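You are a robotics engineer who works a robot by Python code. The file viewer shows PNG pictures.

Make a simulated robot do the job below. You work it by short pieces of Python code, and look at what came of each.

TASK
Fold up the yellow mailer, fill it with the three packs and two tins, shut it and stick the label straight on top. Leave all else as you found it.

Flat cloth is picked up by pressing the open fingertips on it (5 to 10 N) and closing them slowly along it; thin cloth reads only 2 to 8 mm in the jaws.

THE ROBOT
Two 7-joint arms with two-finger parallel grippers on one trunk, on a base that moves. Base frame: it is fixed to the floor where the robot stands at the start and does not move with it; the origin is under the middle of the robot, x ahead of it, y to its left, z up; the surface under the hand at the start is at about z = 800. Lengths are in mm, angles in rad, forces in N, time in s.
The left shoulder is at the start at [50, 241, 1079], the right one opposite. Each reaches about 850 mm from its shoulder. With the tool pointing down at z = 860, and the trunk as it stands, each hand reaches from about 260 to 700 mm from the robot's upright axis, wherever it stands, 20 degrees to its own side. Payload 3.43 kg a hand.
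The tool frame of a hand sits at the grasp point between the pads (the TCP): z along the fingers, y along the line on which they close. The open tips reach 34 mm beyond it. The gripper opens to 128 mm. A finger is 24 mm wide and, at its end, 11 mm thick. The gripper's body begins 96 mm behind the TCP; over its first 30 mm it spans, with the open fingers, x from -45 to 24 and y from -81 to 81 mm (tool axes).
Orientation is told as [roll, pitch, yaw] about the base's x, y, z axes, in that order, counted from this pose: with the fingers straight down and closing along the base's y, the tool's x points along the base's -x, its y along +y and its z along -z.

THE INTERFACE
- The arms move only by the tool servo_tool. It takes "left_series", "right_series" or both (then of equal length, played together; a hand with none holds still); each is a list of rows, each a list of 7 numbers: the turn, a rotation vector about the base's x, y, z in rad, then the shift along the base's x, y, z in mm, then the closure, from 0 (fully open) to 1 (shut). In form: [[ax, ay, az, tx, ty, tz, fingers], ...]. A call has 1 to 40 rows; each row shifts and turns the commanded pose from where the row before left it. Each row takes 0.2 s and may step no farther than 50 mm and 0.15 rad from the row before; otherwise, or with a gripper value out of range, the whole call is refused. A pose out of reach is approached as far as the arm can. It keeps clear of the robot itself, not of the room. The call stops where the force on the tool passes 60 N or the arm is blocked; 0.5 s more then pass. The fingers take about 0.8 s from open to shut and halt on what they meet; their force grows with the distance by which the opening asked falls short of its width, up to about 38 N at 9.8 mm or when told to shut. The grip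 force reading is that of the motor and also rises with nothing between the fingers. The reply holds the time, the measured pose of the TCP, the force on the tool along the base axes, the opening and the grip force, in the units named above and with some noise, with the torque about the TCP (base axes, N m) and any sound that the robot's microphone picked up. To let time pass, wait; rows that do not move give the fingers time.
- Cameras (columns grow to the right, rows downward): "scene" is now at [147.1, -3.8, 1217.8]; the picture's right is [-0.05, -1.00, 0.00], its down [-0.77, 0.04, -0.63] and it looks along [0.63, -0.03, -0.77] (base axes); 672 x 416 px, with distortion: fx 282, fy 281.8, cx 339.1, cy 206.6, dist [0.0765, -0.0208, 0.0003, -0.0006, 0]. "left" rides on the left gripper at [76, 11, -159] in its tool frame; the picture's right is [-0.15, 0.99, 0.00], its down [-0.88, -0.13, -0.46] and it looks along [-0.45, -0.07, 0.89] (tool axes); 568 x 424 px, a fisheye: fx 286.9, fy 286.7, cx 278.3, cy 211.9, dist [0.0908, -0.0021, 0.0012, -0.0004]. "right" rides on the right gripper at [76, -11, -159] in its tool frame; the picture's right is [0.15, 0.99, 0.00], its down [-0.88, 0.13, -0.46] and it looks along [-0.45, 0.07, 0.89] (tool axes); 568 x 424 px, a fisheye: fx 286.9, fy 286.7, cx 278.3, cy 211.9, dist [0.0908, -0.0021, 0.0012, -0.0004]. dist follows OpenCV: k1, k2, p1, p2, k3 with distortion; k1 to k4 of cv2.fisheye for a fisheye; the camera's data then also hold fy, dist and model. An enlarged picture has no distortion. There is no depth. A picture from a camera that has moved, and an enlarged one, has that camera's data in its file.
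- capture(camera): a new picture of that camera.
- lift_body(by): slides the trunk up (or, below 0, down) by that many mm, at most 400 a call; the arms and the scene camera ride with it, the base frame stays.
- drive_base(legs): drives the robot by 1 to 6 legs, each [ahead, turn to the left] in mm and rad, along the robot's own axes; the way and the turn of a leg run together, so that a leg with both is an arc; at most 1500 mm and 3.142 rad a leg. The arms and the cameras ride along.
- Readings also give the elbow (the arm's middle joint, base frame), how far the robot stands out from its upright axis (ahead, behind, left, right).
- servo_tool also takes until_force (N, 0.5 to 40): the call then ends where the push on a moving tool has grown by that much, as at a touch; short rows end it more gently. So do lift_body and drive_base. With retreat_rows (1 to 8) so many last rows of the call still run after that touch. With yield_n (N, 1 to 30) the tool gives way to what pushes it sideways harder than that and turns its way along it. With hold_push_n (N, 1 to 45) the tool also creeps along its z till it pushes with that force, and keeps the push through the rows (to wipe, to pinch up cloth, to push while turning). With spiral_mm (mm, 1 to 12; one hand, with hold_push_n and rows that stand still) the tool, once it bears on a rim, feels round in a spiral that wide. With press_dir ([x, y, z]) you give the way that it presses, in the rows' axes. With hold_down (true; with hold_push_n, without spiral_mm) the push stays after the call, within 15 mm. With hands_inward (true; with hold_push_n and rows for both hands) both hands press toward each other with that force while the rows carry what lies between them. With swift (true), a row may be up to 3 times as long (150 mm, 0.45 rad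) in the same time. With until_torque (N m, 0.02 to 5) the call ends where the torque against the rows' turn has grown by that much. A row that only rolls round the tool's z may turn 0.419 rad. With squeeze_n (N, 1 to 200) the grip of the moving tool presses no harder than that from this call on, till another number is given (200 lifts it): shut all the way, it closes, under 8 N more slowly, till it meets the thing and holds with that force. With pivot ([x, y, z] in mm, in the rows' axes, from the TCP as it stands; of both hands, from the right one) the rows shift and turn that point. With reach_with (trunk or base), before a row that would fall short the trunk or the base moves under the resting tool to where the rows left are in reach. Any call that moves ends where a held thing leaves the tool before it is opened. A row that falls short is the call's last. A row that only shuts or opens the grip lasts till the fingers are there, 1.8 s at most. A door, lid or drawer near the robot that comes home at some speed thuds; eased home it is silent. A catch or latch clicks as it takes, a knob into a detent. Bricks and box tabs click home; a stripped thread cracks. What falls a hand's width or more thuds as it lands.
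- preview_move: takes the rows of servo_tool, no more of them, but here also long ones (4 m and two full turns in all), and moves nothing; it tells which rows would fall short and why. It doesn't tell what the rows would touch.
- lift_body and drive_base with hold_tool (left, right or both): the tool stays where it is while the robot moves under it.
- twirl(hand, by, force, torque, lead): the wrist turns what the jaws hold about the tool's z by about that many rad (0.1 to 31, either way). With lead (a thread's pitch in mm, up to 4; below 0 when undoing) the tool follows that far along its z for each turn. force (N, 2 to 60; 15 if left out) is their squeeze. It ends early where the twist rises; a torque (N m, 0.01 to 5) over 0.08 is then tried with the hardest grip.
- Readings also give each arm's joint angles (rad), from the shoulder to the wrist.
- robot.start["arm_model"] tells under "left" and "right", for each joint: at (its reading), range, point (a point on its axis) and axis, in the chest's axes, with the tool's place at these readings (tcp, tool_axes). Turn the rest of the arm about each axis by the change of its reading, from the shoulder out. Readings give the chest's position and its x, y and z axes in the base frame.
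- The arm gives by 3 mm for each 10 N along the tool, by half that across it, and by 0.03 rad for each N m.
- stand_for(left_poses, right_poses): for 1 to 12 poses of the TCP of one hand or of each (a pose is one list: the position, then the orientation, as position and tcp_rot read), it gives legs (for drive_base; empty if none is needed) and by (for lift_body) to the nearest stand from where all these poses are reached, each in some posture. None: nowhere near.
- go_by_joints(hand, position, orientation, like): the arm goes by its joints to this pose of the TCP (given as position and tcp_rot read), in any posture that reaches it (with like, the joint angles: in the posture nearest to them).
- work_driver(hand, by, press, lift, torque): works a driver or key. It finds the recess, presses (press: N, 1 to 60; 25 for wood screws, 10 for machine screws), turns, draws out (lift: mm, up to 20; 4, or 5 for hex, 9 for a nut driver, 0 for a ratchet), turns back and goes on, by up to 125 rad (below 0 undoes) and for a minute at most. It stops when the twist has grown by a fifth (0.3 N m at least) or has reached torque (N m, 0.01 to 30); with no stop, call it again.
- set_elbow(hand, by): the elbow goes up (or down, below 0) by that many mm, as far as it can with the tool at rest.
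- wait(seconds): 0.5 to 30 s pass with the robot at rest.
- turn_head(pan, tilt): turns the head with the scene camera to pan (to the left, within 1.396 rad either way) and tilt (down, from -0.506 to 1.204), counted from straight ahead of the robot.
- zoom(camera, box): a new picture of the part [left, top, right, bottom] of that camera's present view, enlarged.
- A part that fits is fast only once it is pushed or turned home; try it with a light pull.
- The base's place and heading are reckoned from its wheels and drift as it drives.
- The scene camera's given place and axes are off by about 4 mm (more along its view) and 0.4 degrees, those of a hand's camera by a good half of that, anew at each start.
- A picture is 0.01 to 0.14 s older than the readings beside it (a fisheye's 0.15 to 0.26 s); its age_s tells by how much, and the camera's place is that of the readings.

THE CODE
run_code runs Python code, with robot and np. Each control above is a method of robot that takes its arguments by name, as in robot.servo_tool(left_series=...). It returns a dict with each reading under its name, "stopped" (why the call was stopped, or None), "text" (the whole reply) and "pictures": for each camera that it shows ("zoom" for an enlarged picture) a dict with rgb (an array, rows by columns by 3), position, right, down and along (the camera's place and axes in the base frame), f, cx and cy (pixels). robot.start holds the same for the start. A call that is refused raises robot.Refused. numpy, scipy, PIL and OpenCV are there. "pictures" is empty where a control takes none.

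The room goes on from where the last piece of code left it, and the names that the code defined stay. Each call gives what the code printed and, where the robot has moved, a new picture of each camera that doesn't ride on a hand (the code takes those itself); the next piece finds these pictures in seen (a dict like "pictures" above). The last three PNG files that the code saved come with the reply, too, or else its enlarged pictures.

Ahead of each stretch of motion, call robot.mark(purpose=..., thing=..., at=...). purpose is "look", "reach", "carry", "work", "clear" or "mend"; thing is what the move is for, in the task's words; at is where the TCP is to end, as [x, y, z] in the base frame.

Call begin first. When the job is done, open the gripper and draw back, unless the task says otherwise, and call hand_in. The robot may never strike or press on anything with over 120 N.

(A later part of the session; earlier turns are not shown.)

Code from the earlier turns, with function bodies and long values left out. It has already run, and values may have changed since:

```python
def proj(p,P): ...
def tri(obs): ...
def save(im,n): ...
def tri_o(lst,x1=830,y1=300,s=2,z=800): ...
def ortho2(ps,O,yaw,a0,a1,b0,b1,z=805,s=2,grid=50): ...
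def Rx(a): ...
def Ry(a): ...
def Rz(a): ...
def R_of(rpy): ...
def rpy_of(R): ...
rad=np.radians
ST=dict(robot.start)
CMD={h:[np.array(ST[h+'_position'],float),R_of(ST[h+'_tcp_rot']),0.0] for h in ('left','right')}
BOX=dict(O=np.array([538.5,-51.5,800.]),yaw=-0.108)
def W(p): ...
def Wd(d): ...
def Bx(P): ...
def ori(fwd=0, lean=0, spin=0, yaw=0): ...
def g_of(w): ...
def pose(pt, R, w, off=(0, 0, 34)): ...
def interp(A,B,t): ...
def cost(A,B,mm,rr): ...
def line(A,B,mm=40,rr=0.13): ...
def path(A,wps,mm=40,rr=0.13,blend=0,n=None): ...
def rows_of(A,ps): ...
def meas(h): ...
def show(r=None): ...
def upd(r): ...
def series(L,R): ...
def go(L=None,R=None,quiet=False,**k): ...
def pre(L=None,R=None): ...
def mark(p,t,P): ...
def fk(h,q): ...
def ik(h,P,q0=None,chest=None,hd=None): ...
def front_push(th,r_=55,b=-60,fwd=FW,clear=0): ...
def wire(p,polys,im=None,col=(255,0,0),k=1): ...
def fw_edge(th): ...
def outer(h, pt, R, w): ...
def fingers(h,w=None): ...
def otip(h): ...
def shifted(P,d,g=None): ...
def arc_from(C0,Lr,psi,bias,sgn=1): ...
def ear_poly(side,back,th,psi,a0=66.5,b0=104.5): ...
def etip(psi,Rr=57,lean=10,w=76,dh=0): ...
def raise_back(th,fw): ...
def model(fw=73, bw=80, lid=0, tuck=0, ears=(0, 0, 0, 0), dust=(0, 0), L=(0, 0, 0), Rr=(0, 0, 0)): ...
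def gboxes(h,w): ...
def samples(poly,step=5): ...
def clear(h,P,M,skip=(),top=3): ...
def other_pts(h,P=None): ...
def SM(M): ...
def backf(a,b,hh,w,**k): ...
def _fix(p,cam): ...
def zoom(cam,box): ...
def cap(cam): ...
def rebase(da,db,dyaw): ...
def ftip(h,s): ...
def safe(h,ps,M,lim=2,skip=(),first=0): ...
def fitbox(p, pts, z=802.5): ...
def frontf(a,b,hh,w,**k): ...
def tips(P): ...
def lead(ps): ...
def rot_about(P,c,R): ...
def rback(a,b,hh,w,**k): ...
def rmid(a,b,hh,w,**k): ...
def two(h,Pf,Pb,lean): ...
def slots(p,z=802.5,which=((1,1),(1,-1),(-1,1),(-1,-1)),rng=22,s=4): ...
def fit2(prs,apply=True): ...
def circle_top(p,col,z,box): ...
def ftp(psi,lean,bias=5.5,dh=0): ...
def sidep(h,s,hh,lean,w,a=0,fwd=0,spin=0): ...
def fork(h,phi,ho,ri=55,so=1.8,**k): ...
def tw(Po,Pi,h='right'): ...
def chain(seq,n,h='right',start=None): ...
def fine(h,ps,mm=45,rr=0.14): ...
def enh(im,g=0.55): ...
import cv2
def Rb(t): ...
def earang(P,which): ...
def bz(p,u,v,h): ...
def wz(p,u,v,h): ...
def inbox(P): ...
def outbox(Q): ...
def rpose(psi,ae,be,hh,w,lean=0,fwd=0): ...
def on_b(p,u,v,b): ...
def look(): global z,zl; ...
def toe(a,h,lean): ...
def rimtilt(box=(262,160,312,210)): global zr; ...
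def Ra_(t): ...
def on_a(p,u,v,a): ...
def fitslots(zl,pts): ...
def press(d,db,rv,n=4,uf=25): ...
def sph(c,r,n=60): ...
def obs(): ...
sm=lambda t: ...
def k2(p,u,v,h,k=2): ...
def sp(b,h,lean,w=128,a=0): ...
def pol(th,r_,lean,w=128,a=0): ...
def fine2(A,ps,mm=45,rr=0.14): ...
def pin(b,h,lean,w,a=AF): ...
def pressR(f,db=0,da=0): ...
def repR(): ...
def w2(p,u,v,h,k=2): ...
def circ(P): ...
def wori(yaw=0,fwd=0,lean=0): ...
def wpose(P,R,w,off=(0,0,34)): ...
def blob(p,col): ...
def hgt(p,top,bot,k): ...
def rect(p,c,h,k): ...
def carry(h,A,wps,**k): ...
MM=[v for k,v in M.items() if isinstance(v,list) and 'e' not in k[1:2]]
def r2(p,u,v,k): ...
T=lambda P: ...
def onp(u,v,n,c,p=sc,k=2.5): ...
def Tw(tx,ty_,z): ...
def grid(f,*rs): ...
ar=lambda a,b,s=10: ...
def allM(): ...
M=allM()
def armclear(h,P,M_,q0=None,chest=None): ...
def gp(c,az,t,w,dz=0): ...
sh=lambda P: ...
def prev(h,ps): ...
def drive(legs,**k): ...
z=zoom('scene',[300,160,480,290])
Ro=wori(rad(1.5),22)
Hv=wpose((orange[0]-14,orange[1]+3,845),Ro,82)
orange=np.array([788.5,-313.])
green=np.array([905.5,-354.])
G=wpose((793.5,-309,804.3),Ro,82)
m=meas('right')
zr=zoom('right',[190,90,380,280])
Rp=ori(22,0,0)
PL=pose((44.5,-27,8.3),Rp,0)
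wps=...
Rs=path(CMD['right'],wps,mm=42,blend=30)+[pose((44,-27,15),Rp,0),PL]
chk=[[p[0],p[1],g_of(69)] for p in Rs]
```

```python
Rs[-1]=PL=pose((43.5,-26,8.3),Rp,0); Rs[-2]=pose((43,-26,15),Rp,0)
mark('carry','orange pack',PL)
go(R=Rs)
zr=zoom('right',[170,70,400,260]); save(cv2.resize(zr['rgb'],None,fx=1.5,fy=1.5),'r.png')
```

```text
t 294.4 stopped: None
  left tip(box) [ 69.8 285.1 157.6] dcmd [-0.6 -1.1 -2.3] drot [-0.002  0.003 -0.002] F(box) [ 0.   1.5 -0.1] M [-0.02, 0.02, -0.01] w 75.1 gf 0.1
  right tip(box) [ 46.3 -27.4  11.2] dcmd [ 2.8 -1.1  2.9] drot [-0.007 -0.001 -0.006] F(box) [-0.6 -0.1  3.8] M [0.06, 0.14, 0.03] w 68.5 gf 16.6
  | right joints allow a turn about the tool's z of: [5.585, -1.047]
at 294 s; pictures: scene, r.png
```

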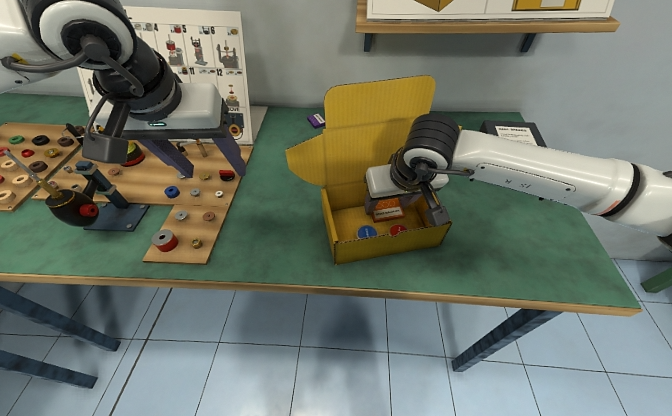

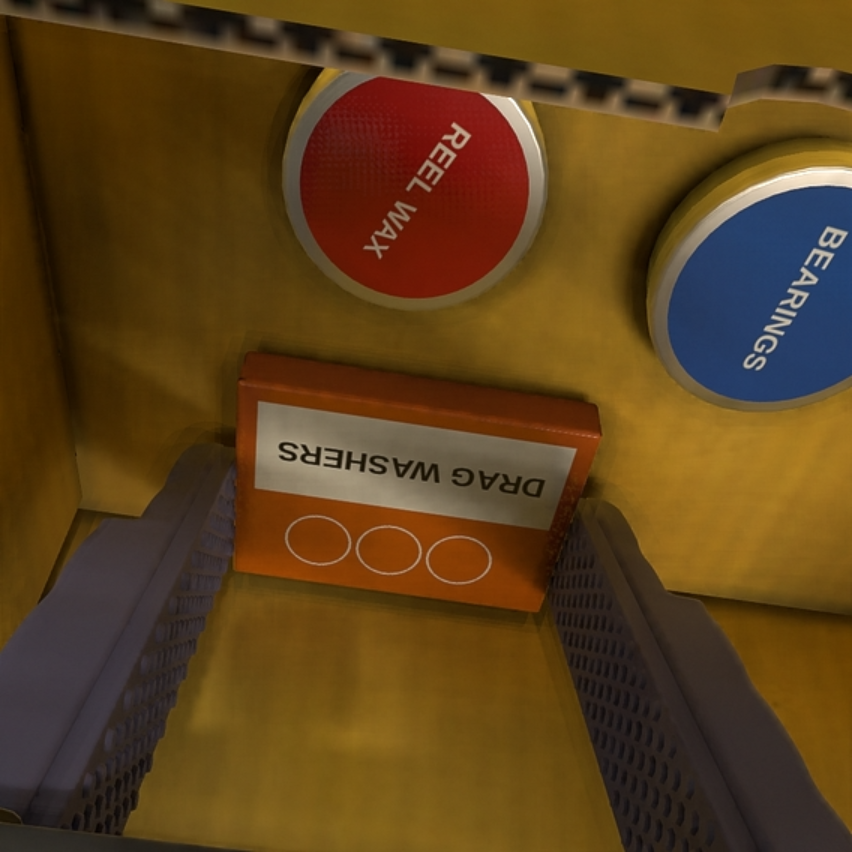

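```python
o=pose((42.5,-26,10.5),Rp,79)
ride=wpose((560,-348,915),wori(rad(-4),26),84)
Rs=[o]+carry('right',o,[pose((22,-26,112),Rp,79),pose((-5,-160,118),ori(24,0,-5),82),ride])
print([clear('right',[ride[0]+[x,0,0],ride[1],ride[2]],M,top=1) for x in (40,80,120,150,190)])
if safe('right',Rs,M,lim=7,skip=('base',)):
    mark('clear','orange pack',ride)
    go(R=Rs)
    z=zoom('scene',[300,160,480,290]); save(wire(z,MM,k=2),'w.png')
    print([armclear('right',[ride[0]+[x,0,0],ride[1],ride[2]],M,None,np.array(ST['chest position'])+[x,0,0])[2:] for x in (0,100,190)])
    L_=CMD['left']; print([armclear('left',[L_[0]+[x,0,0],L_[1],L_[2]],M,None,np.array(ST['chest position'])+[x,0,0])[2:] for x in (0,100,190)])
```

```text
[[(58, 'd-1', 'tip+')], [(37, 'd-1', 'fin+')], [(30, 'd-1', 'fin+')], [(32, 'd-1', 'fin+')], [(34, 'disp', 'tip-')]]
[(13, 'b', 'tip+'), (21, 'b', 'tip+'), (29, 'be-1', 'tip-'), (27, 'i-1', 'tip-'), (35, 'i-1', 'tip-'), (38, 'i-1', 'tip+'), (33, 'i-1', 'tip+'), (53, 'i-1', 'tip+'), (85, 'i-1', 'tip+')]
every row is in reach
t 297.2 stopped: None
  left tip(box) [ 70.2 285.2 157.2] dcmd [-0.2 -1.  -2.7] drot [-0.002  0.003 -0.002] F(box) [-0.5 -0.1 -0.1] M [0.04, 0.01, 0.0] w 75.1 gf 0.1
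  right tip(box) [ -32.6 -244.5  120.4] dcmd [ 1.6 -1.9  5.4] drot [-0.012  0.006 -0.004] F(box) [ 0.6  0.7 -0.6] M [0.01, 0.01, -0.03] w 84.2 gf 0.0
  | right joints allow a turn about the tool's z of: [5.585, -0.698]
[(array([ 215., -534., 1124.]), array([ 442., -340., 1158.]), [(225, 'tuck'), (237, 'd-1')]), (array([ 315., -534., 1124.]), array([ 542., -340., 1158.]), [(160, 'tuck'), (175, 'd-1')]), (array([ 405., -534., 1124.]), array([ 632., -340., 1158.]), [(105, 'shelf'), (130, 'tuck')])]
[(array([ 351.,  447., 1159.]), array([ 497.,  190., 1214.]), [(221, 'tuck'), (230, 'reel')]), (array([ 451.,  447., 1159.]), array([ 597.,  190., 1214.]), [(166, 'reel'), (189, 'tuck')]), (array([ 541.,  447., 1159.]), array([ 687.,  190., 1214.]), [(135, 'reel'), (193, 'tuck')])]
at 297 s; pictures: scene, w.png
```

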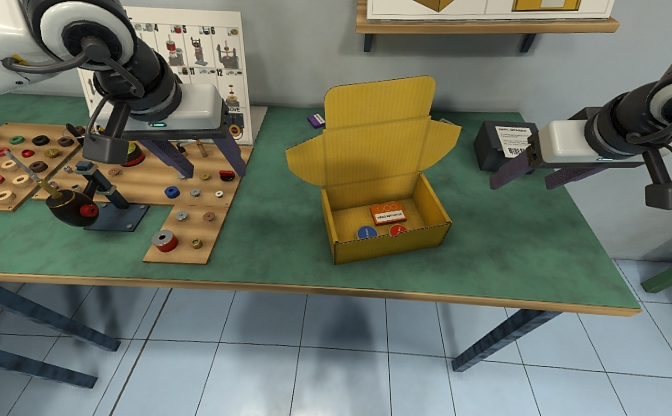

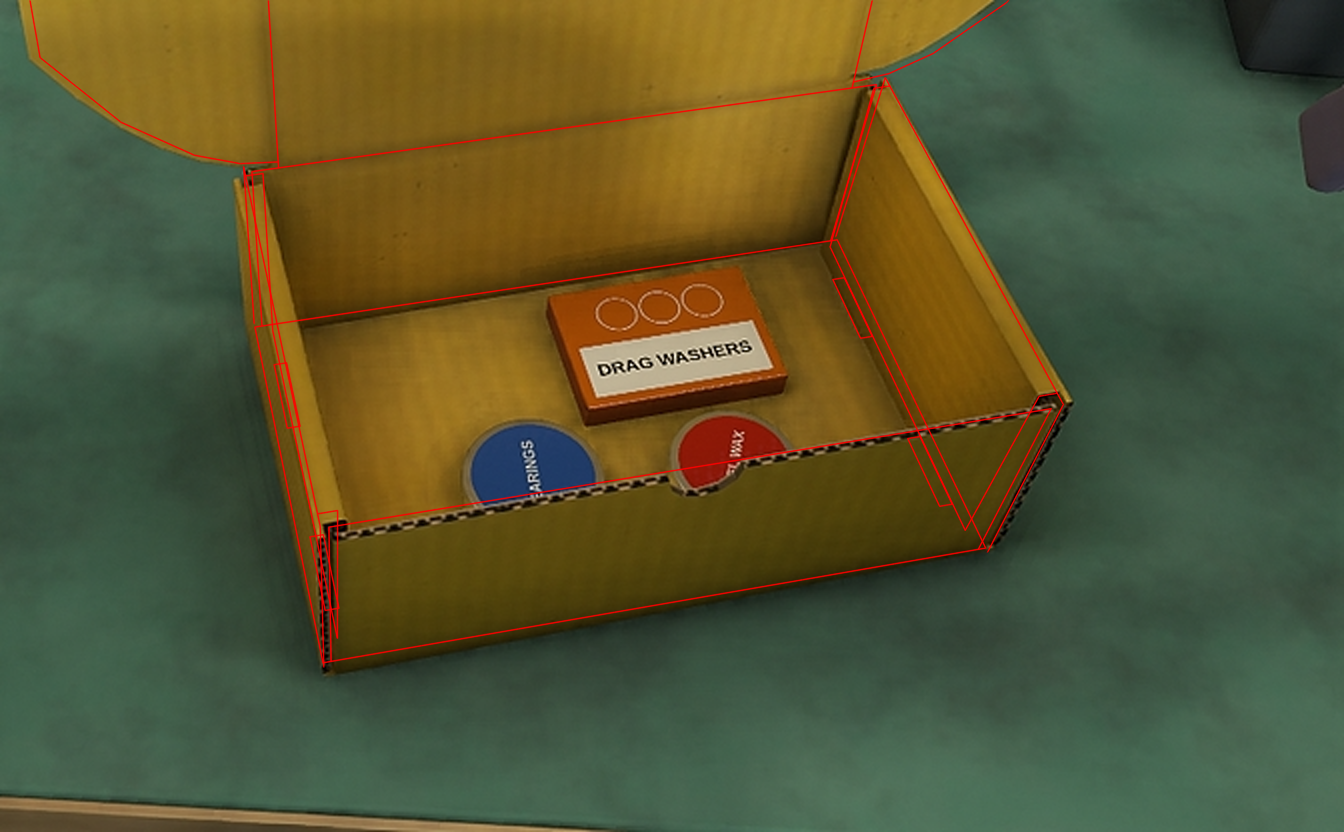

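```python
robot.mark(purpose='reach',thing='green and purple packs',at=[884,-332,830])
drive([[188,0]])
pr_=cap('right'); pl_=cap('left'); sc=cap('scene')
save(wire(sc,MM,k=2),'w.png'); save(np.hstack([pl_['rgb'],pr_['rgb']]),'h.png')
```

```text
[256.3, 4.5, -0.004] [257.7, 1.1, 1158.0]
t 299.0 stopped: None
  left tip(box) [258.2 256.5 156.5] dcmd [ 0.8 -8.3 -3.4] drot [-0.001  0.002 -0.008] F(box) [-0.3  0.8  0.5] M [0.02, 0.01, 0.0] w 75.1 gf 0.1
  right tip(box) [ 152.  -273.   119.5] dcmd [-0.7 -9.   4.5] drot [-0.013  0.007 -0.01 ] F(box) [1.1 0.5 0.6] M [0.0, -0.05, -0.02] w 84.2 gf 0.0
at 299 s; pictures: scene, w.png, h.png
```

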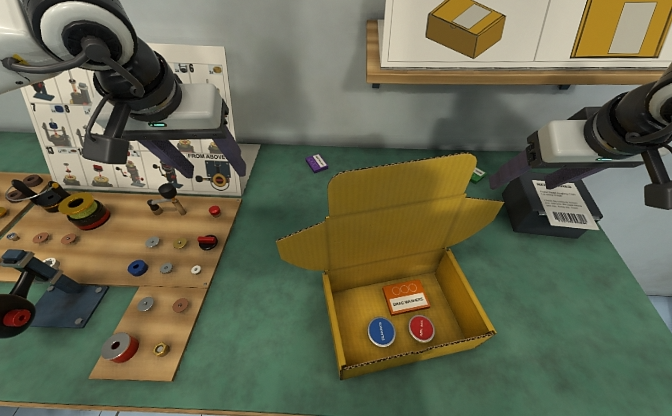

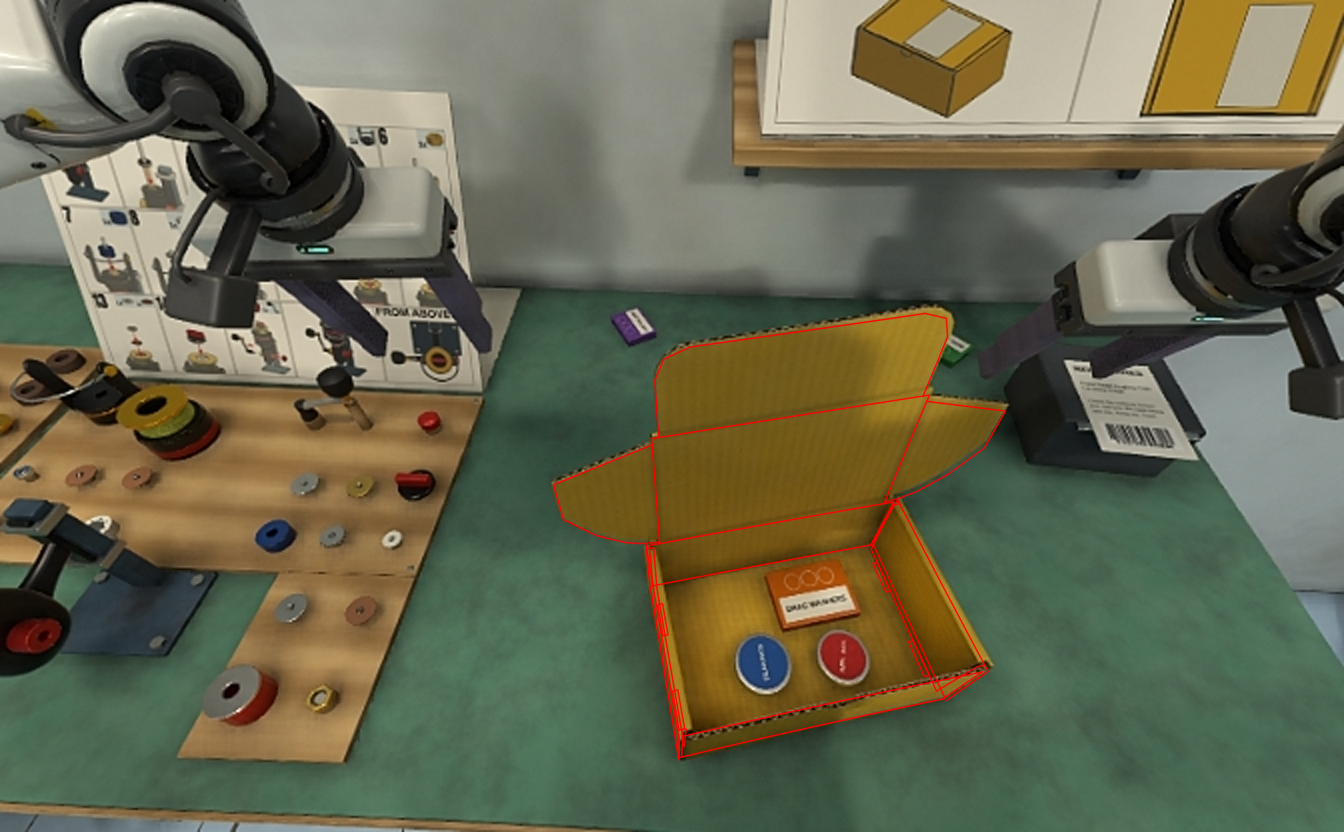

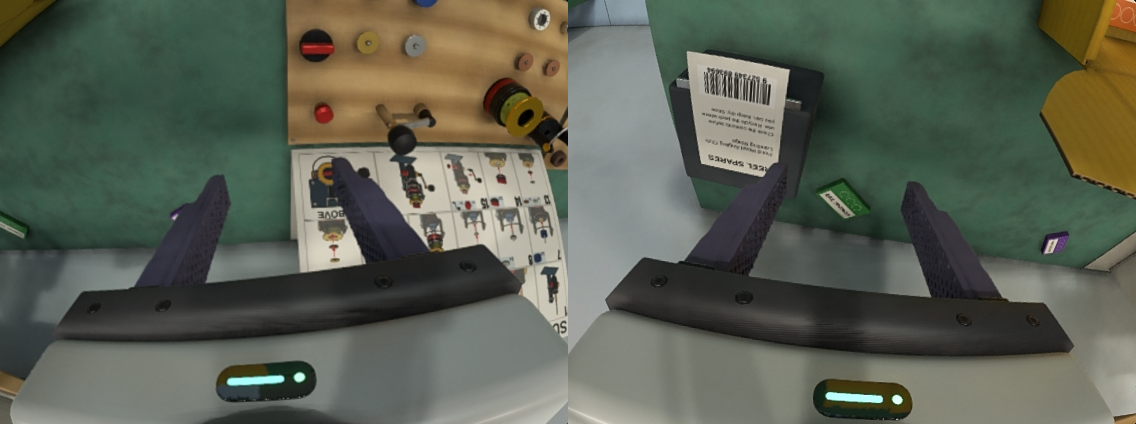

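```python
for h in CMD: CMD[h][0]=CMD[h][0]+np.array([0,-5.5,0]); CMD[h][1]=Rz(-0.004)@CMD[h][1]
def drive(legs,**k):
    c0=np.array(ST['chest position']); a0=np.array(ST['chest axes'][0]); 
    r=upd(robot.drive_base(legs=legs,**k))
    c1=np.array(ST['chest position']); a1=np.array(ST['chest axes'][0]); Rm=Rz(np.arctan2(a1[1],a1[0])-np.arctan2(a0[1],a0[0])); c0[2]=c1[2]=0
    for h in CMD:
        if k.get('hold_tool') in (h,'both'): continue
        P,R,g=CMD[h]; CMD[h]=[Rm@(P-c0)+c1,Rm@R,g]
    print(ST['robot x, y, heading'],ST['chest position']); show(r); return r
show()
zc=zoom('scene',[370,0,672,110]); save(cv2.resize(zc['rgb'],None,fx=2,fy=2,interpolation=cv2.INTER_CUBIC),'c.png')
zb=zoom('scene',[295,145,340,180]); save(ortho2(zb,np.zeros(3),0,900,990,-20,70,z=810,s=6,grid=10),'o.png')
zl=zoom('right',[90,30,270,210]); save(cv2.resize(zl['rgb'],None,fx=2,fy=2,interpolation=cv2.INTER_CUBIC),'l.png'); ZLAB=zl
ZLABS=zoom('scene',[490,160,620,250])
```

```text
t 299.0 stopped: None
  left tip(box) [258.2 256.5 156.5] dcmd [ 1.6 -2.8 -3.4] drot [-0.001  0.002 -0.004] F(box) [-0.3  0.8  0.5] M [0.02, 0.01, 0.0] w 75.1 gf 0.1
  right tip(box) [ 152.  -273.   119.5] dcmd [ 0.1 -3.6  4.5] drot [-0.013  0.007 -0.006] F(box) [1.1 0.5 0.6] M [0.0, -0.05, -0.02] w 84.2 gf 0.0
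at 299 s; pictures: c.png, o.png, l.png
```

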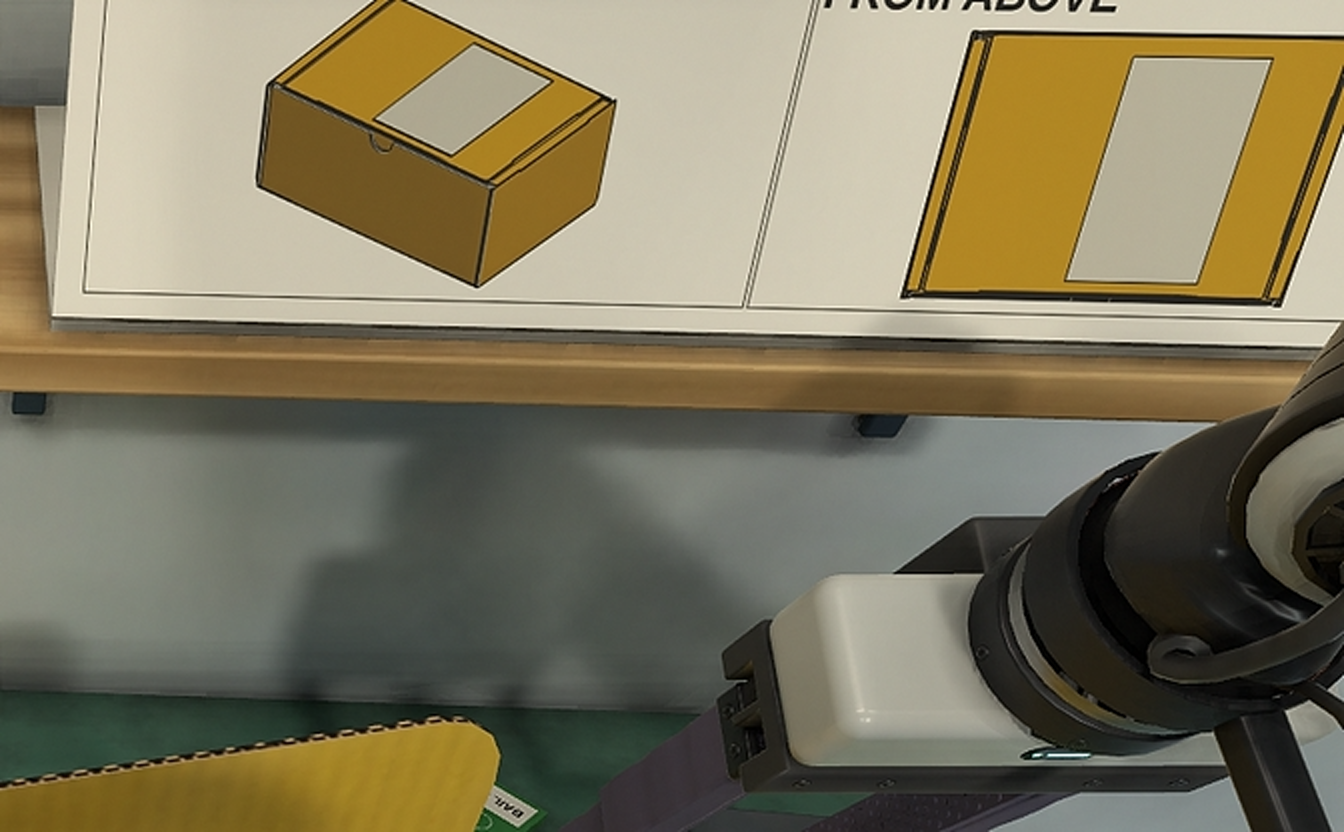

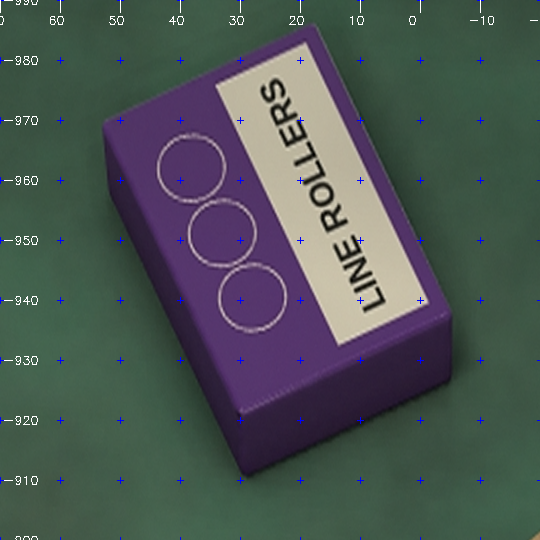

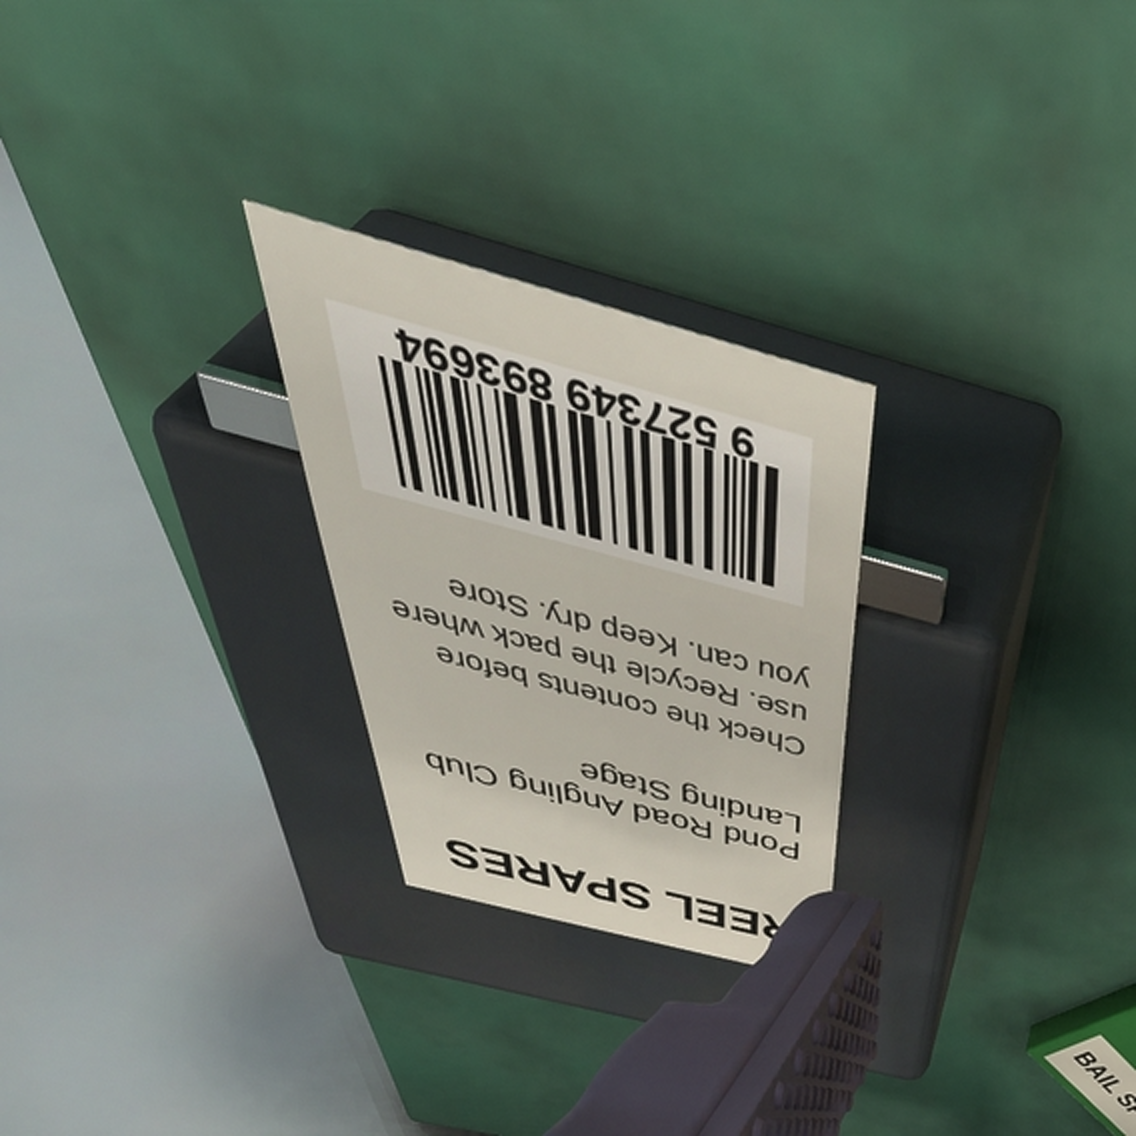

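```python
purple=np.array([952,24.5])
def seqclear(h,ps,M_):
    q=None
    for p in ps:
        q,e,el,wr,cl=armclear(h,p,M_,q); print(' ',(p[0]+p[1]@[0,0,34]).round(),'e',e,q.round(2),'el',el,cl,clear(h,p,M_,top=1))
HR=wpose((884,-328,820),wori(rad(-46),44),88)
Rs=path(CMD['right'],[wpose((800,-322,858),wori(rad(-22),37),86),HR],mm=35,rr=0.12,blend=25)
HL=wpose((936,22,838),wori(rad(10),24),66)
Ls=path(CMD['left'],[wpose((870,110,900),wori(rad(4),24),70),HL],mm=40,rr=0.12,blend=25)
seqclear('right',Rs+[gp(green+[3,-3],-46,44,88)],M); seqclear('left',Ls+[gp(purple+[4,1],10,24,66)],M)
r=pre(Ls+[gp(purple+[4,1],10,24,66)],Rs+[gp(green+[3,-3],-46,44,88)])
print(ST['right_elbow'],ST['left_elbow'])
```

```text
[ 765. -340.  897.] e 0.0 [ 1.12  1.22 -1.14  2.1  -2.14  1.38 -2.11] el [ 423. -525. 1112.] [(95, 'tuck'), (97, 'shelf')] [(15, 'disp', 'tip-')]
  [ 781. -332.  879.] e 0.0 [ 1.08  1.14 -1.18  2.09 -2.31  1.4  -1.94] el [ 441. -513. 1095.] [(62, 'tuck'), (78, 'd-1')] [(1, 'disp', 'tip-')]
  [ 798. -325.  863.] e 0.0 [ 1.05  1.04 -1.21  2.04 -2.46  1.45 -1.8 ] el [ 461. -498. 1078.] [(29, 'tuck'), (46, 'd-1')] [(2, 'd-1', 'cam')]
  [ 818. -323.  850.] e 0.0 [ 1.04  0.94 -1.24  1.95 -2.56  1.5  -1.7 ] el [ 483. -478. 1063.] [(6, 'tuck'), (22, 'd-1')] [(-18, 'd-1', 'cam')]
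  [ 841. -325.  840.] e 0.0 [ 1.05  0.83 -1.26  1.82 -2.63  1.54 -1.62] el [ 504. -456. 1052.] [(3, 'tuck'), (15, 'd-1')] [(-11, 'd-1', 'cam')]
  [ 862. -327.  830.] e 0.0 [ 1.06  0.72 -1.27  1.68 -2.69  1.57 -1.55] el [ 524. -431. 1042.] [(9, 'd-1'), (19, 'tuck')] [(7, 'tuck', 'wrist')]
  [ 884. -328.  820.] e 0.0 [ 1.07  0.61 -1.28  1.51 -2.74  1.59 -1.49] el [ 542. -402. 1035.] [(1, 'd-1'), (24, 'shelf')] [(17, 'shelf', 'wrist')]
  [ 908. -357.  809.] e 0.0 [ 1.07  0.61 -1.28  1.37 -2.73  1.47 -1.55] el [ 543. -402. 1037.] [(11, 'd-1'), (23, 'shelf')] [(12, 'shelf', 'wrist')]
  [803. 168. 943.] e 0.0 [ 1.54  0.7  -1.41  1.82 -1.89  1.55 -2.02] el [ 557.  427. 1154.] [(130, 'reel'), (171, 'tuck')] [(95, 'poster', 'tip+')]
  [828. 146. 927.] e 0.0 [ 1.52  0.6  -1.44  1.71 -1.95  1.51 -2.  ] el [ 574.  402. 1147.] [(127, 'reel'), (151, 'tuck')] [(65, 'poster', 'tip+')]
  [854. 124. 910.] e 0.0 [ 1.5   0.5  -1.47  1.59 -2.01  1.47 -1.99] el [ 588.  375. 1139.] [(131, 'reel'), (136, 'tuck')] [(43, 'poster', 'tip+')]
  [877. 100. 893.] e 0.0 [ 1.48  0.4  -1.49  1.45 -2.05  1.43 -1.99] el [ 600.  343. 1132.] [(113, 'shelf'), (126, 'tuck')] [(50, 'poster', 'tip+')]
  [897.  74. 875.] e 0.0 [ 1.45  0.27 -1.51  1.28 -2.07  1.39 -1.99] el [ 610.  307. 1124.] [(77, 'shelf'), (122, 'tuck')] [(54, 'shelf', 'hous')]
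  [917.  48. 856.] e 0.0 [ 1.43  0.14 -1.52  1.08 -2.09  1.35 -2.  ] el [ 615.  265. 1116.] [(44, 'shelf'), (89, 'brack')] [(42, 'shelf', 'hous')]
  [936.  22. 838.] e 0.0 [ 1.41 -0.02 -1.52  0.81 -2.09  1.29 -2.06] el [ 613.  215. 1110.] [(15, 'shelf'), (53, 'brack')] [(21, 'shelf', 'wrist')]
  [956.  26. 805.] e 0.0 [ 1.36 -0.13 -1.52  0.56 -2.08  1.18 -2.18] el [ 606.  183. 1096.] [(26, 'shelf'), (55, 'brack')] [(21, 'shelf', 'wrist')]
every row is in reach
[406.1, -532.7, 1124.3] [541.7, 446.5, 1157.2]
at 299 s; pictures: scene
```

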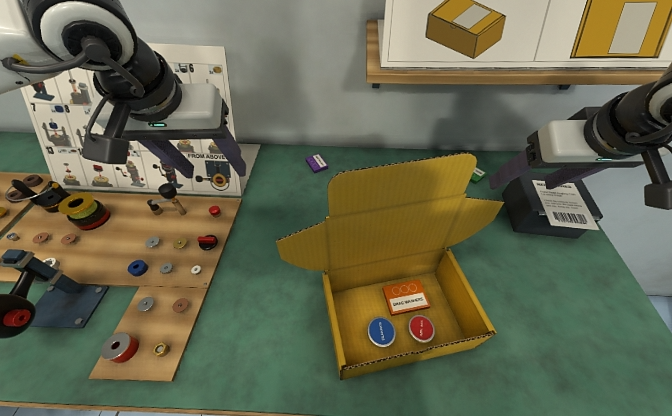

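```python
from scipy.optimize import minimize
def wpts(M_,keys):
    return {k:((M_[k] if isinstance(M_[k],np.ndarray) else samples(M_[k]))@Rz(BOX['yaw']).T+BOX['O']) for k in keys}
PT=wpts(M,['shelf','disp','d-1','tuck','lid'])
PT['shelf']=PT['shelf'][(PT['shelf'][:,2]<1110)&(PT['shelf'][:,0]<900)&(PT['shelf'][:,1]<-120)&(PT['shelf'][:,1]>-420)]
PT['disp']=PT['disp'][PT['disp'][:,1]>-450]
PT['box']=np.vstack([PT.pop(k) for k in ('d-1','tuck','lid')]); PT['box']=PT['box'][PT['box'][:,1]<-120]
WT={'shelf':6,'disp':0,'box':0}
def fastclear(h,P,w):
    GB=gboxes(h,w); GB.pop('wrist'); C=np.array([v[0] for v in GB.values()],float); E=np.array([v[1] for v in GB.values()],float); out={}
    for k,S in PT.items():
        Q=(S-P[0])@P[1]; d=np.abs(Q[:,None,:]-C)-E; sd=(np.linalg.norm(np.maximum(d,0),axis=2)+np.minimum(d.max(2),0)).min()
        cyl=np.hypot(np.maximum(np.hypot(Q[:,0],Q[:,1])-45,0),np.maximum(np.abs(Q[:,2]+200)-36,0)).min()
        out[k]=min(sd,cyl,np.linalg.norm(Q-[0,0,-236],axis=1).min()-58)
    return out
def mk(x,w=86): return wpose(x[:3],wori(rad(x[3]),x[4]),w)
x0=np.array([748,-349,915,-4,26.]); x1=np.array([905,-353,813,-46,44.])
def ptsof(v):
    X=np.vstack([x0,v.reshape(-1,5),x1]); return X
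def obj(v):
    X=ptsof(v); Y=np.vstack([X[1:-1],(X[1:]+X[:-1])/2]); c=0
    for x in Y:
        cl=fastclear('right',mk(x),86); c+=sum(max(0,24-(cl[k]-WT[k]))**2 for k in cl)+max(0,814-x[2])**2*5
    D=np.diff(X,axis=0)*[1,1,1,3,3]; return c+0.004*(D**2).sum()+0.01*(np.diff(D,axis=0)**2).sum()
v0=np.array([[800,-330,890,-5,28],[850,-330,860,-12,34],[885,-335,835,-24,40],[898,-345,820,-36,43]],float).ravel()
s=minimize(obj,v0,method='Powell',options=dict(maxiter=12,xtol=0.3,ftol=1e-3)); X=ptsof(s.x); print(s.fun)
for x in X: print(x.round(),{k:round(v) for k,v in fastclear('right',mk(x),86).items()})
seqclear('right',[mk(x) for x in X],M)
```

```text
128.09192266024652
[ 748. -349.  915.   -4.   26.] {'shelf': 60, 'disp': 34, 'box': 50}
[ 810. -317.  897.   -2.   33.] {'shelf': 35, 'disp': 24, 'box': 51}
[ 863. -309.  866.   -2.   39.] {'shelf': 32, 'disp': 30, 'box': 33}
[ 900. -318.  836.   -8.   43.] {'shelf': 29, 'disp': 24, 'box': 23}
[ 907. -333.  818.  -24.   45.] {'shelf': 39, 'disp': 26, 'box': 24}
[ 905. -353.  813.  -46.   44.] {'shelf': 21, 'disp': 21, 'box': 65}
  [ 748. -349.  915.] e 0.0 [ 1.16  1.29 -1.11  2.1  -1.97  1.38 -2.29] el [ 405. -533. 1125.] [(105, 'shelf'), (129, 'tuck')] [(34, 'disp', 'tip-')]
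  [ 810. -317.  897.] e 0.0 [ 1.13  1.13 -1.15  1.99 -2.17  1.29 -2.25] el [ 446. -512. 1102.] [(66, 'shelf'), (86, 'tuck')] [(24, 'disp', 'tip-')]
  [ 863. -309.  866.] e 0.0 [ 1.07  1.02 -1.19  1.84 -2.35  1.13 -2.22] el [ 467. -494. 1079.] [(35, 'shelf'), (61, 'd-1')] [(30, 'disp', 'fin-')]
  [ 900. -318.  836.] e 0.0 [ 1.01  0.92 -1.21  1.7  -2.54  1.06 -2.1 ] el [ 483. -475. 1057.] [(28, 'shelf'), (35, 'd-1')] [(23, 'd-1', 'cam')]
  [ 907. -333.  818.] e 0.0 [ 0.98  0.78 -1.22  1.61 -2.75  1.26 -1.8 ] el [ 506. -445. 1034.] [(11, 'd-1'), (38, 'shelf')] [(26, 'd-1', 'wrist')]
  [ 905. -353.  813.] e 0.0 [ 1.02  0.6  -1.19  1.4  -2.79  1.51 -1.59] el [ 539. -399. 1025.] [(6, 'd-1'), (20, 'shelf')] [(8, 'shelf', 'wrist')]
at 299 s; pictures: none, as the robot has not moved
```

```python
offR=np.array([0,3.5,-3.5])
def mkc(x,w=86): P=mk(x,w); P[0]=P[0]+offR; return P
Rs=path(CMD['right'],[mkc(x) for x in X[1:4]],mm=32,rr=0.12,blend=20)
HL=wpose((937,27,835),wori(rad(9),23),66)
Ls=path(CMD['left'],[wpose((872,108,900),wori(rad(4),23),70),HL],mm=40,rr=0.12,blend=25)
print(len(Rs),len(Ls))
if 'every row' in pre(Ls,Rs)['text']:
    mark('reach','green and purple packs',mk(X[-1]))
    go(Ls,Rs)
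    print(ST['right_elbow'],ST['right_joint angles'],fastclear('right',meas('right'),86)); print(armclear('left',meas('left'),M)[2:])
    zl=zoom('left',[190,90,380,280]); save(ortho2(zl,np.zeros(3),0,890,1010,-40,90,z=810,s=5,grid=10),'o.png')
    zr=zoom('right',[150,80,370,300]); save(ortho2(zr,np.zeros(3),0,840,970,-420,-280,z=810,s=5,grid=10),'r.png')
    for h in ('left','right'): m=meas(h); print(h,(m[0]+m[1]@[0,0,34]).round(1),(m[0]-CMD[h][0]).round(1))
```

```text
6 7
every row is in reach
t 301.5 stopped: None
  left tip(box) [395.1  74.5  30.9] dcmd [ 3.1 -1.3 -4.1] drot [ 0.001  0.004 -0.009] F(box) [0.2 0.4 0.1] M [0.01, 0.01, -0.07] w 66.4 gf 0.0
  right tip(box) [ 304.1 -258.6   36.8] dcmd [-2.5 -1.   4.8] drot [-0.012  0.006 -0.009] F(box) [-0.1  0.4  0.3] M [-0.01, 0.01, 0.0] w 85.3 gf 0.0
  | left joints allow a turn about the tool's z of: [0.873, -5.411]
  | right joints allow a turn about the tool's z of: [5.585, -1.571]
[482.0, -475.9, 1056.3] [1.019, 0.913, -1.213, 1.707, -2.545, 1.096, -2.093] {'shelf': np.float64(29.73148167298102), 'disp': np.float64(25.677314220488913), 'box': np.float64(18.682132988987327)}
(array([ 613.,  213., 1108.]), array([ 837.,   13., 1080.]), [(23, 'shelf'), (57, 'brack')])
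left [940.1  26.1 830.9] [ 3.2 -0.8 -4.1]
right [ 897.  -316.6  836.8] [-2.4 -1.4  4.8]
at 302 s; pictures: scene, o.png, r.png
```

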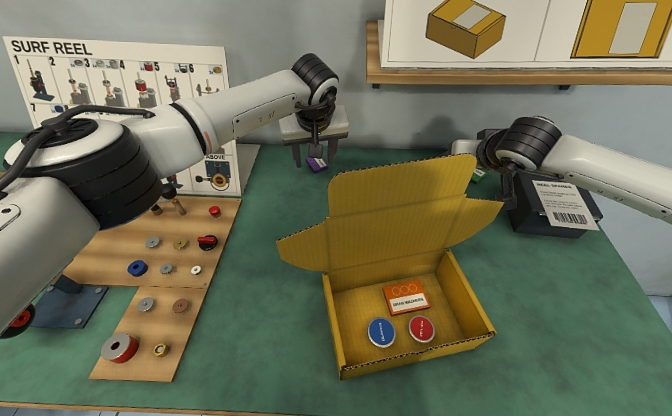

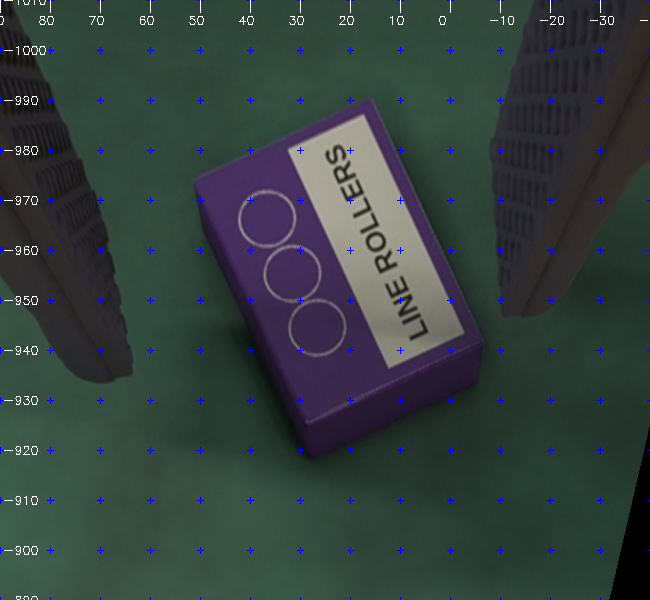

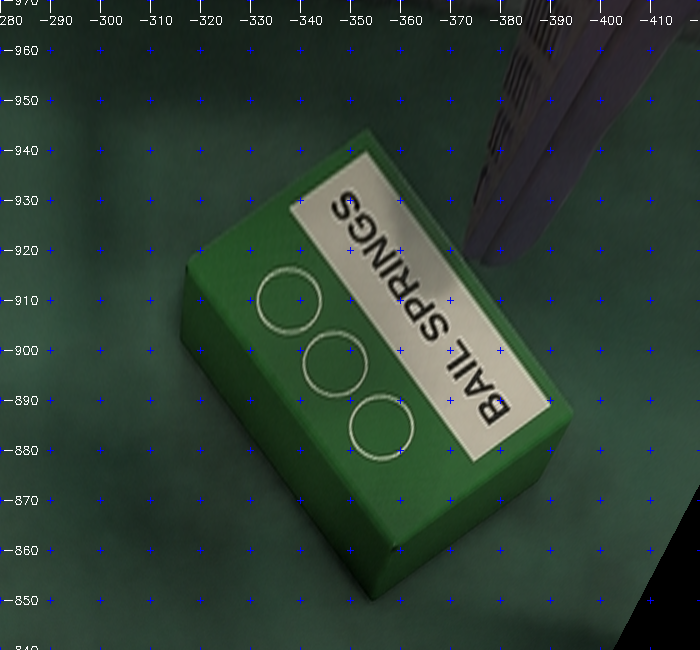

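```python
green=np.array([902.5,-356.]); purple=np.array([958,22.5])
def packpts(c,ang,L_,W_): return grid(lambda u,v,z_:np.array([*c,800])+Rz(rad(ang))@np.array([u,v,z_]),ar(-L_/2,L_/2,4),ar(-W_/2,W_/2,4),[1,10.5])
PT['pack']=packpts(green,36.3,70,45)
XG=[np.array(x,float) for x in ((904,-336,826,-22,45),(902,-349,824,-38,46),(903,-356,818,-46,45),(905.5,-359.5,809,-47,44))]
A=meas('right')
for x in XG:
    for p in line(A,mk(x,92),12,0.07): print((p[0]+p[1]@[0,0,34]).round(),{k:round(v) for k,v in fastclear('right',p,128*(1-p[2])).items()})
    A=mk(x,92)
seqclear('right',[mk(x,92) for x in XG],M)
GL=gp(purple+[2.5,0.5],11,23,64); seqclear('left',[GL],M)
```

```text
[ 899. -321.  834.] {'shelf': 31, 'disp': 23, 'box': 18, 'pack': 16}
[ 901. -326.  831.] {'shelf': 33, 'disp': 21, 'box': 22, 'pack': 13}
[ 902. -331.  829.] {'shelf': 34, 'disp': 19, 'box': 25, 'pack': 10}
[ 904. -336.  826.] {'shelf': 35, 'disp': 17, 'box': 24, 'pack': 7}
[ 904. -339.  825.] {'shelf': 34, 'disp': 17, 'box': 26, 'pack': 7}
[ 903. -343.  825.] {'shelf': 32, 'disp': 17, 'box': 29, 'pack': 7}
[ 903. -346.  824.] {'shelf': 30, 'disp': 16, 'box': 34, 'pack': 8}
[ 902. -349.  824.] {'shelf': 27, 'disp': 15, 'box': 40, 'pack': 9}
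[ 902. -351.  822.] {'shelf': 25, 'disp': 15, 'box': 47, 'pack': 10}
[ 903. -354.  820.] {'shelf': 22, 'disp': 15, 'box': 54, 'pack': 10}
[ 903. -356.  818.] {'shelf': 21, 'disp': 15, 'box': 61, 'pack': 10}
[ 906. -360.  809.] {'shelf': 23, 'disp': 14, 'box': 67, 'pack': 9}
  [ 904. -336.  826.] e 0.0 [ 0.99  0.82 -1.21  1.65 -2.71  1.23 -1.85] el [ 499. -455. 1040.] [(18, 'd-1'), (34, 'shelf')] [(17, 'disp', 'fin-')]
  [ 902. -349.  824.] e 0.0 [ 1.    0.69 -1.2   1.54 -2.8   1.45 -1.65] el [ 523. -423. 1029.] [(7, 'd-1'), (27, 'shelf')] [(15, 'disp', 'fin-')]
  [ 903. -356.  818.] e 0.0 [ 1.02  0.61 -1.19  1.43 -2.8   1.52 -1.58] el [ 537. -403. 1025.] [(6, 'd-1'), (20, 'shelf')] [(7, 'shelf', 'wrist')]
  [ 906. -360.  809.] e 0.0 [ 1.02  0.6  -1.18  1.38 -2.79  1.51 -1.58] el [ 539. -399. 1024.] [(6, 'd-1'), (23, 'shelf')] [(12, 'shelf', 'wrist')]
  [960.  23. 805.] e 0.0 [ 1.37 -0.21 -1.51  0.38 -2.05  1.16 -2.26] el [ 601.  157. 1100.] [(23, 'shelf'), (51, 'brack')] [(15, 'shelf', 'wrist')]
at 302 s; pictures: none, as the robot has not moved
```

```python
offR=np.array([2.4,1.6,-3.2]); offL=np.array([-3,0.8,3.2])
Rs=path(CMD['right'],[mkc(x,92) for x in XG],mm=18,rr=0.11,blend=5)
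GLc=[GL[0]+offL,GL[1],GL[2]]
Ls=line(CMD['left'],GLc,8)
if 'every row' in pre(Ls,Rs)['text']:
    go(Ls,Rs)
    print(ST['right_elbow'],ST['right_joint angles'],fastclear('right',meas('right'),92)); print(armclear('left',meas('left'),M)[2:])
    zl=zoom('left',[200,100,360,260]); zr=zoom('right',[190,90,370,270]); save(np.hstack([zl['rgb'],zr['rgb']]),'h.png')
    for h in ('left','right'): m=meas(h); print(h,(m[0]+m[1]@[0,0,34]).round(1),(m[0]-CMD[h][0]).round(1))
```

```text
every row is in reach
t 303.4 stopped: None
  left tip(box) [412.3  66.9   5.9] dcmd [ 0.4 -2.7 -2.5] drot [-0.002  0.003 -0.009] F(box) [-0.6  0.2  0.2] M [-0.01, -0.02, -0.02] w 64.9 gf 0.1
  right tip(box) [ 308.9 -304.     9.9] dcmd [ 0.3 -2.6  4. ] drot [-0.008  0.007 -0.011] F(box) [-0.1 -0.5  0.4] M [0.03, -0.04, 0.0] w 91.5 gf 0.1
  | left joints allow a turn about the tool's z of: [0.698, -5.236]
  | right joints allow a turn about the tool's z of: [4.538, -1.745]
[548.8, -402.3, 1050.4] [1.138, 0.609, -1.365, 1.351, -2.676, 1.478, -1.504] {'shelf': np.float64(21.724412016289833), 'disp': np.float64(15.682542789287197), 'box': np.float64(72.44388856485753), 'pack': np.float64(8.918625426599656)}
(array([ 601.,  160., 1098.]), array([ 855.,    6., 1055.]), [(22, 'shelf'), (50, 'brack')])
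left [958.2  20.9 805.9] [ 0.7 -2.7 -2.5]
right [ 908.2 -360.8  809.9] [ 0.7 -2.6  4. ]
at 303 s; pictures: scene, h.png
```

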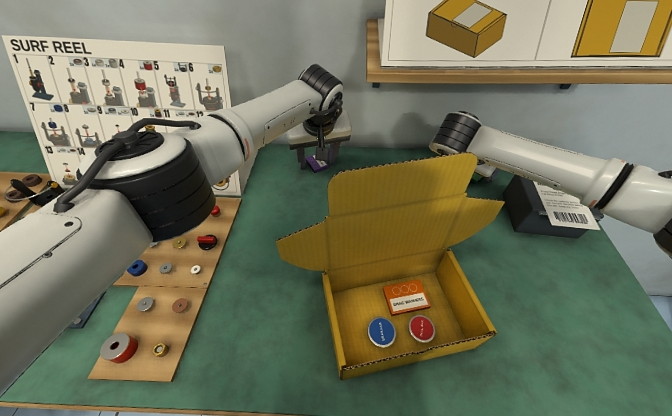

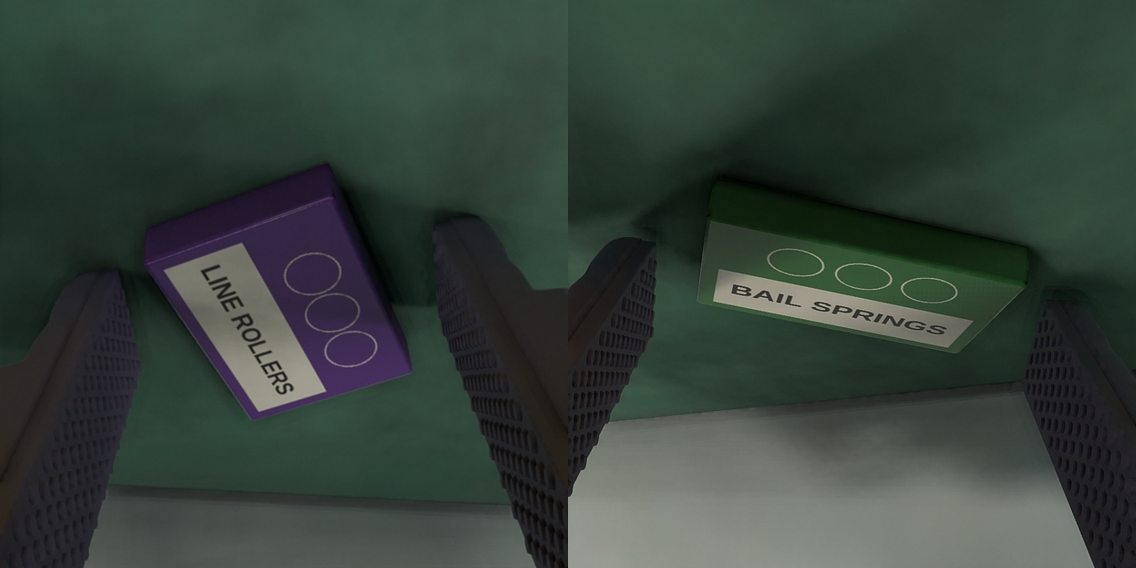

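```python
Lc=shifted(CMD['left'],(0,0,-0.8),1.0); Rc=shifted(CMD['right'],(0,0,-1.4),1.0)
go([Lc]*6,[Rc]*6,squeeze_n=18)
zl=zoom('left',[200,100,360,260]); zr=zoom('right',[190,90,370,270]); save(np.hstack([zl['rgb'],zr['rgb']]),'h.png')
for h in ('left','right'): m=meas(h); print(h,(m[0]+m[1]@[0,0,34]).round(1),(m[0]-CMD[h][0]).round(1))
```

```text
t 305.1 stopped: None
  left tip(box) [412.8  66.7   5.7] dcmd [ 0.9 -2.8 -1.9] drot [-0.004  0.003 -0.01 ] F(box) [0.1 0.1 0.9] M [-0.01, -0.01, -0.02] w 39.6 gf 7.0
  right tip(box) [ 308.2 -304.3    7.5] dcmd [-0.4 -2.9  3.1] drot [-0.005  0.007 -0.012] F(box) [-0.2  0.1  0.5] M [-0.02, -0.02, -0.01] w 68.7 gf 9.5
  | left joints allow a turn about the tool's z of: [0.698, -5.236]
  | right joints allow a turn about the tool's z of: [4.538, -1.745]
left [958.7  20.9 805.7] [ 1.2 -2.7 -1.9]
right [ 907.5 -361.2  807.5] [ 0.  -3.   3.1]
at 305 s; pictures: scene, h.png
```

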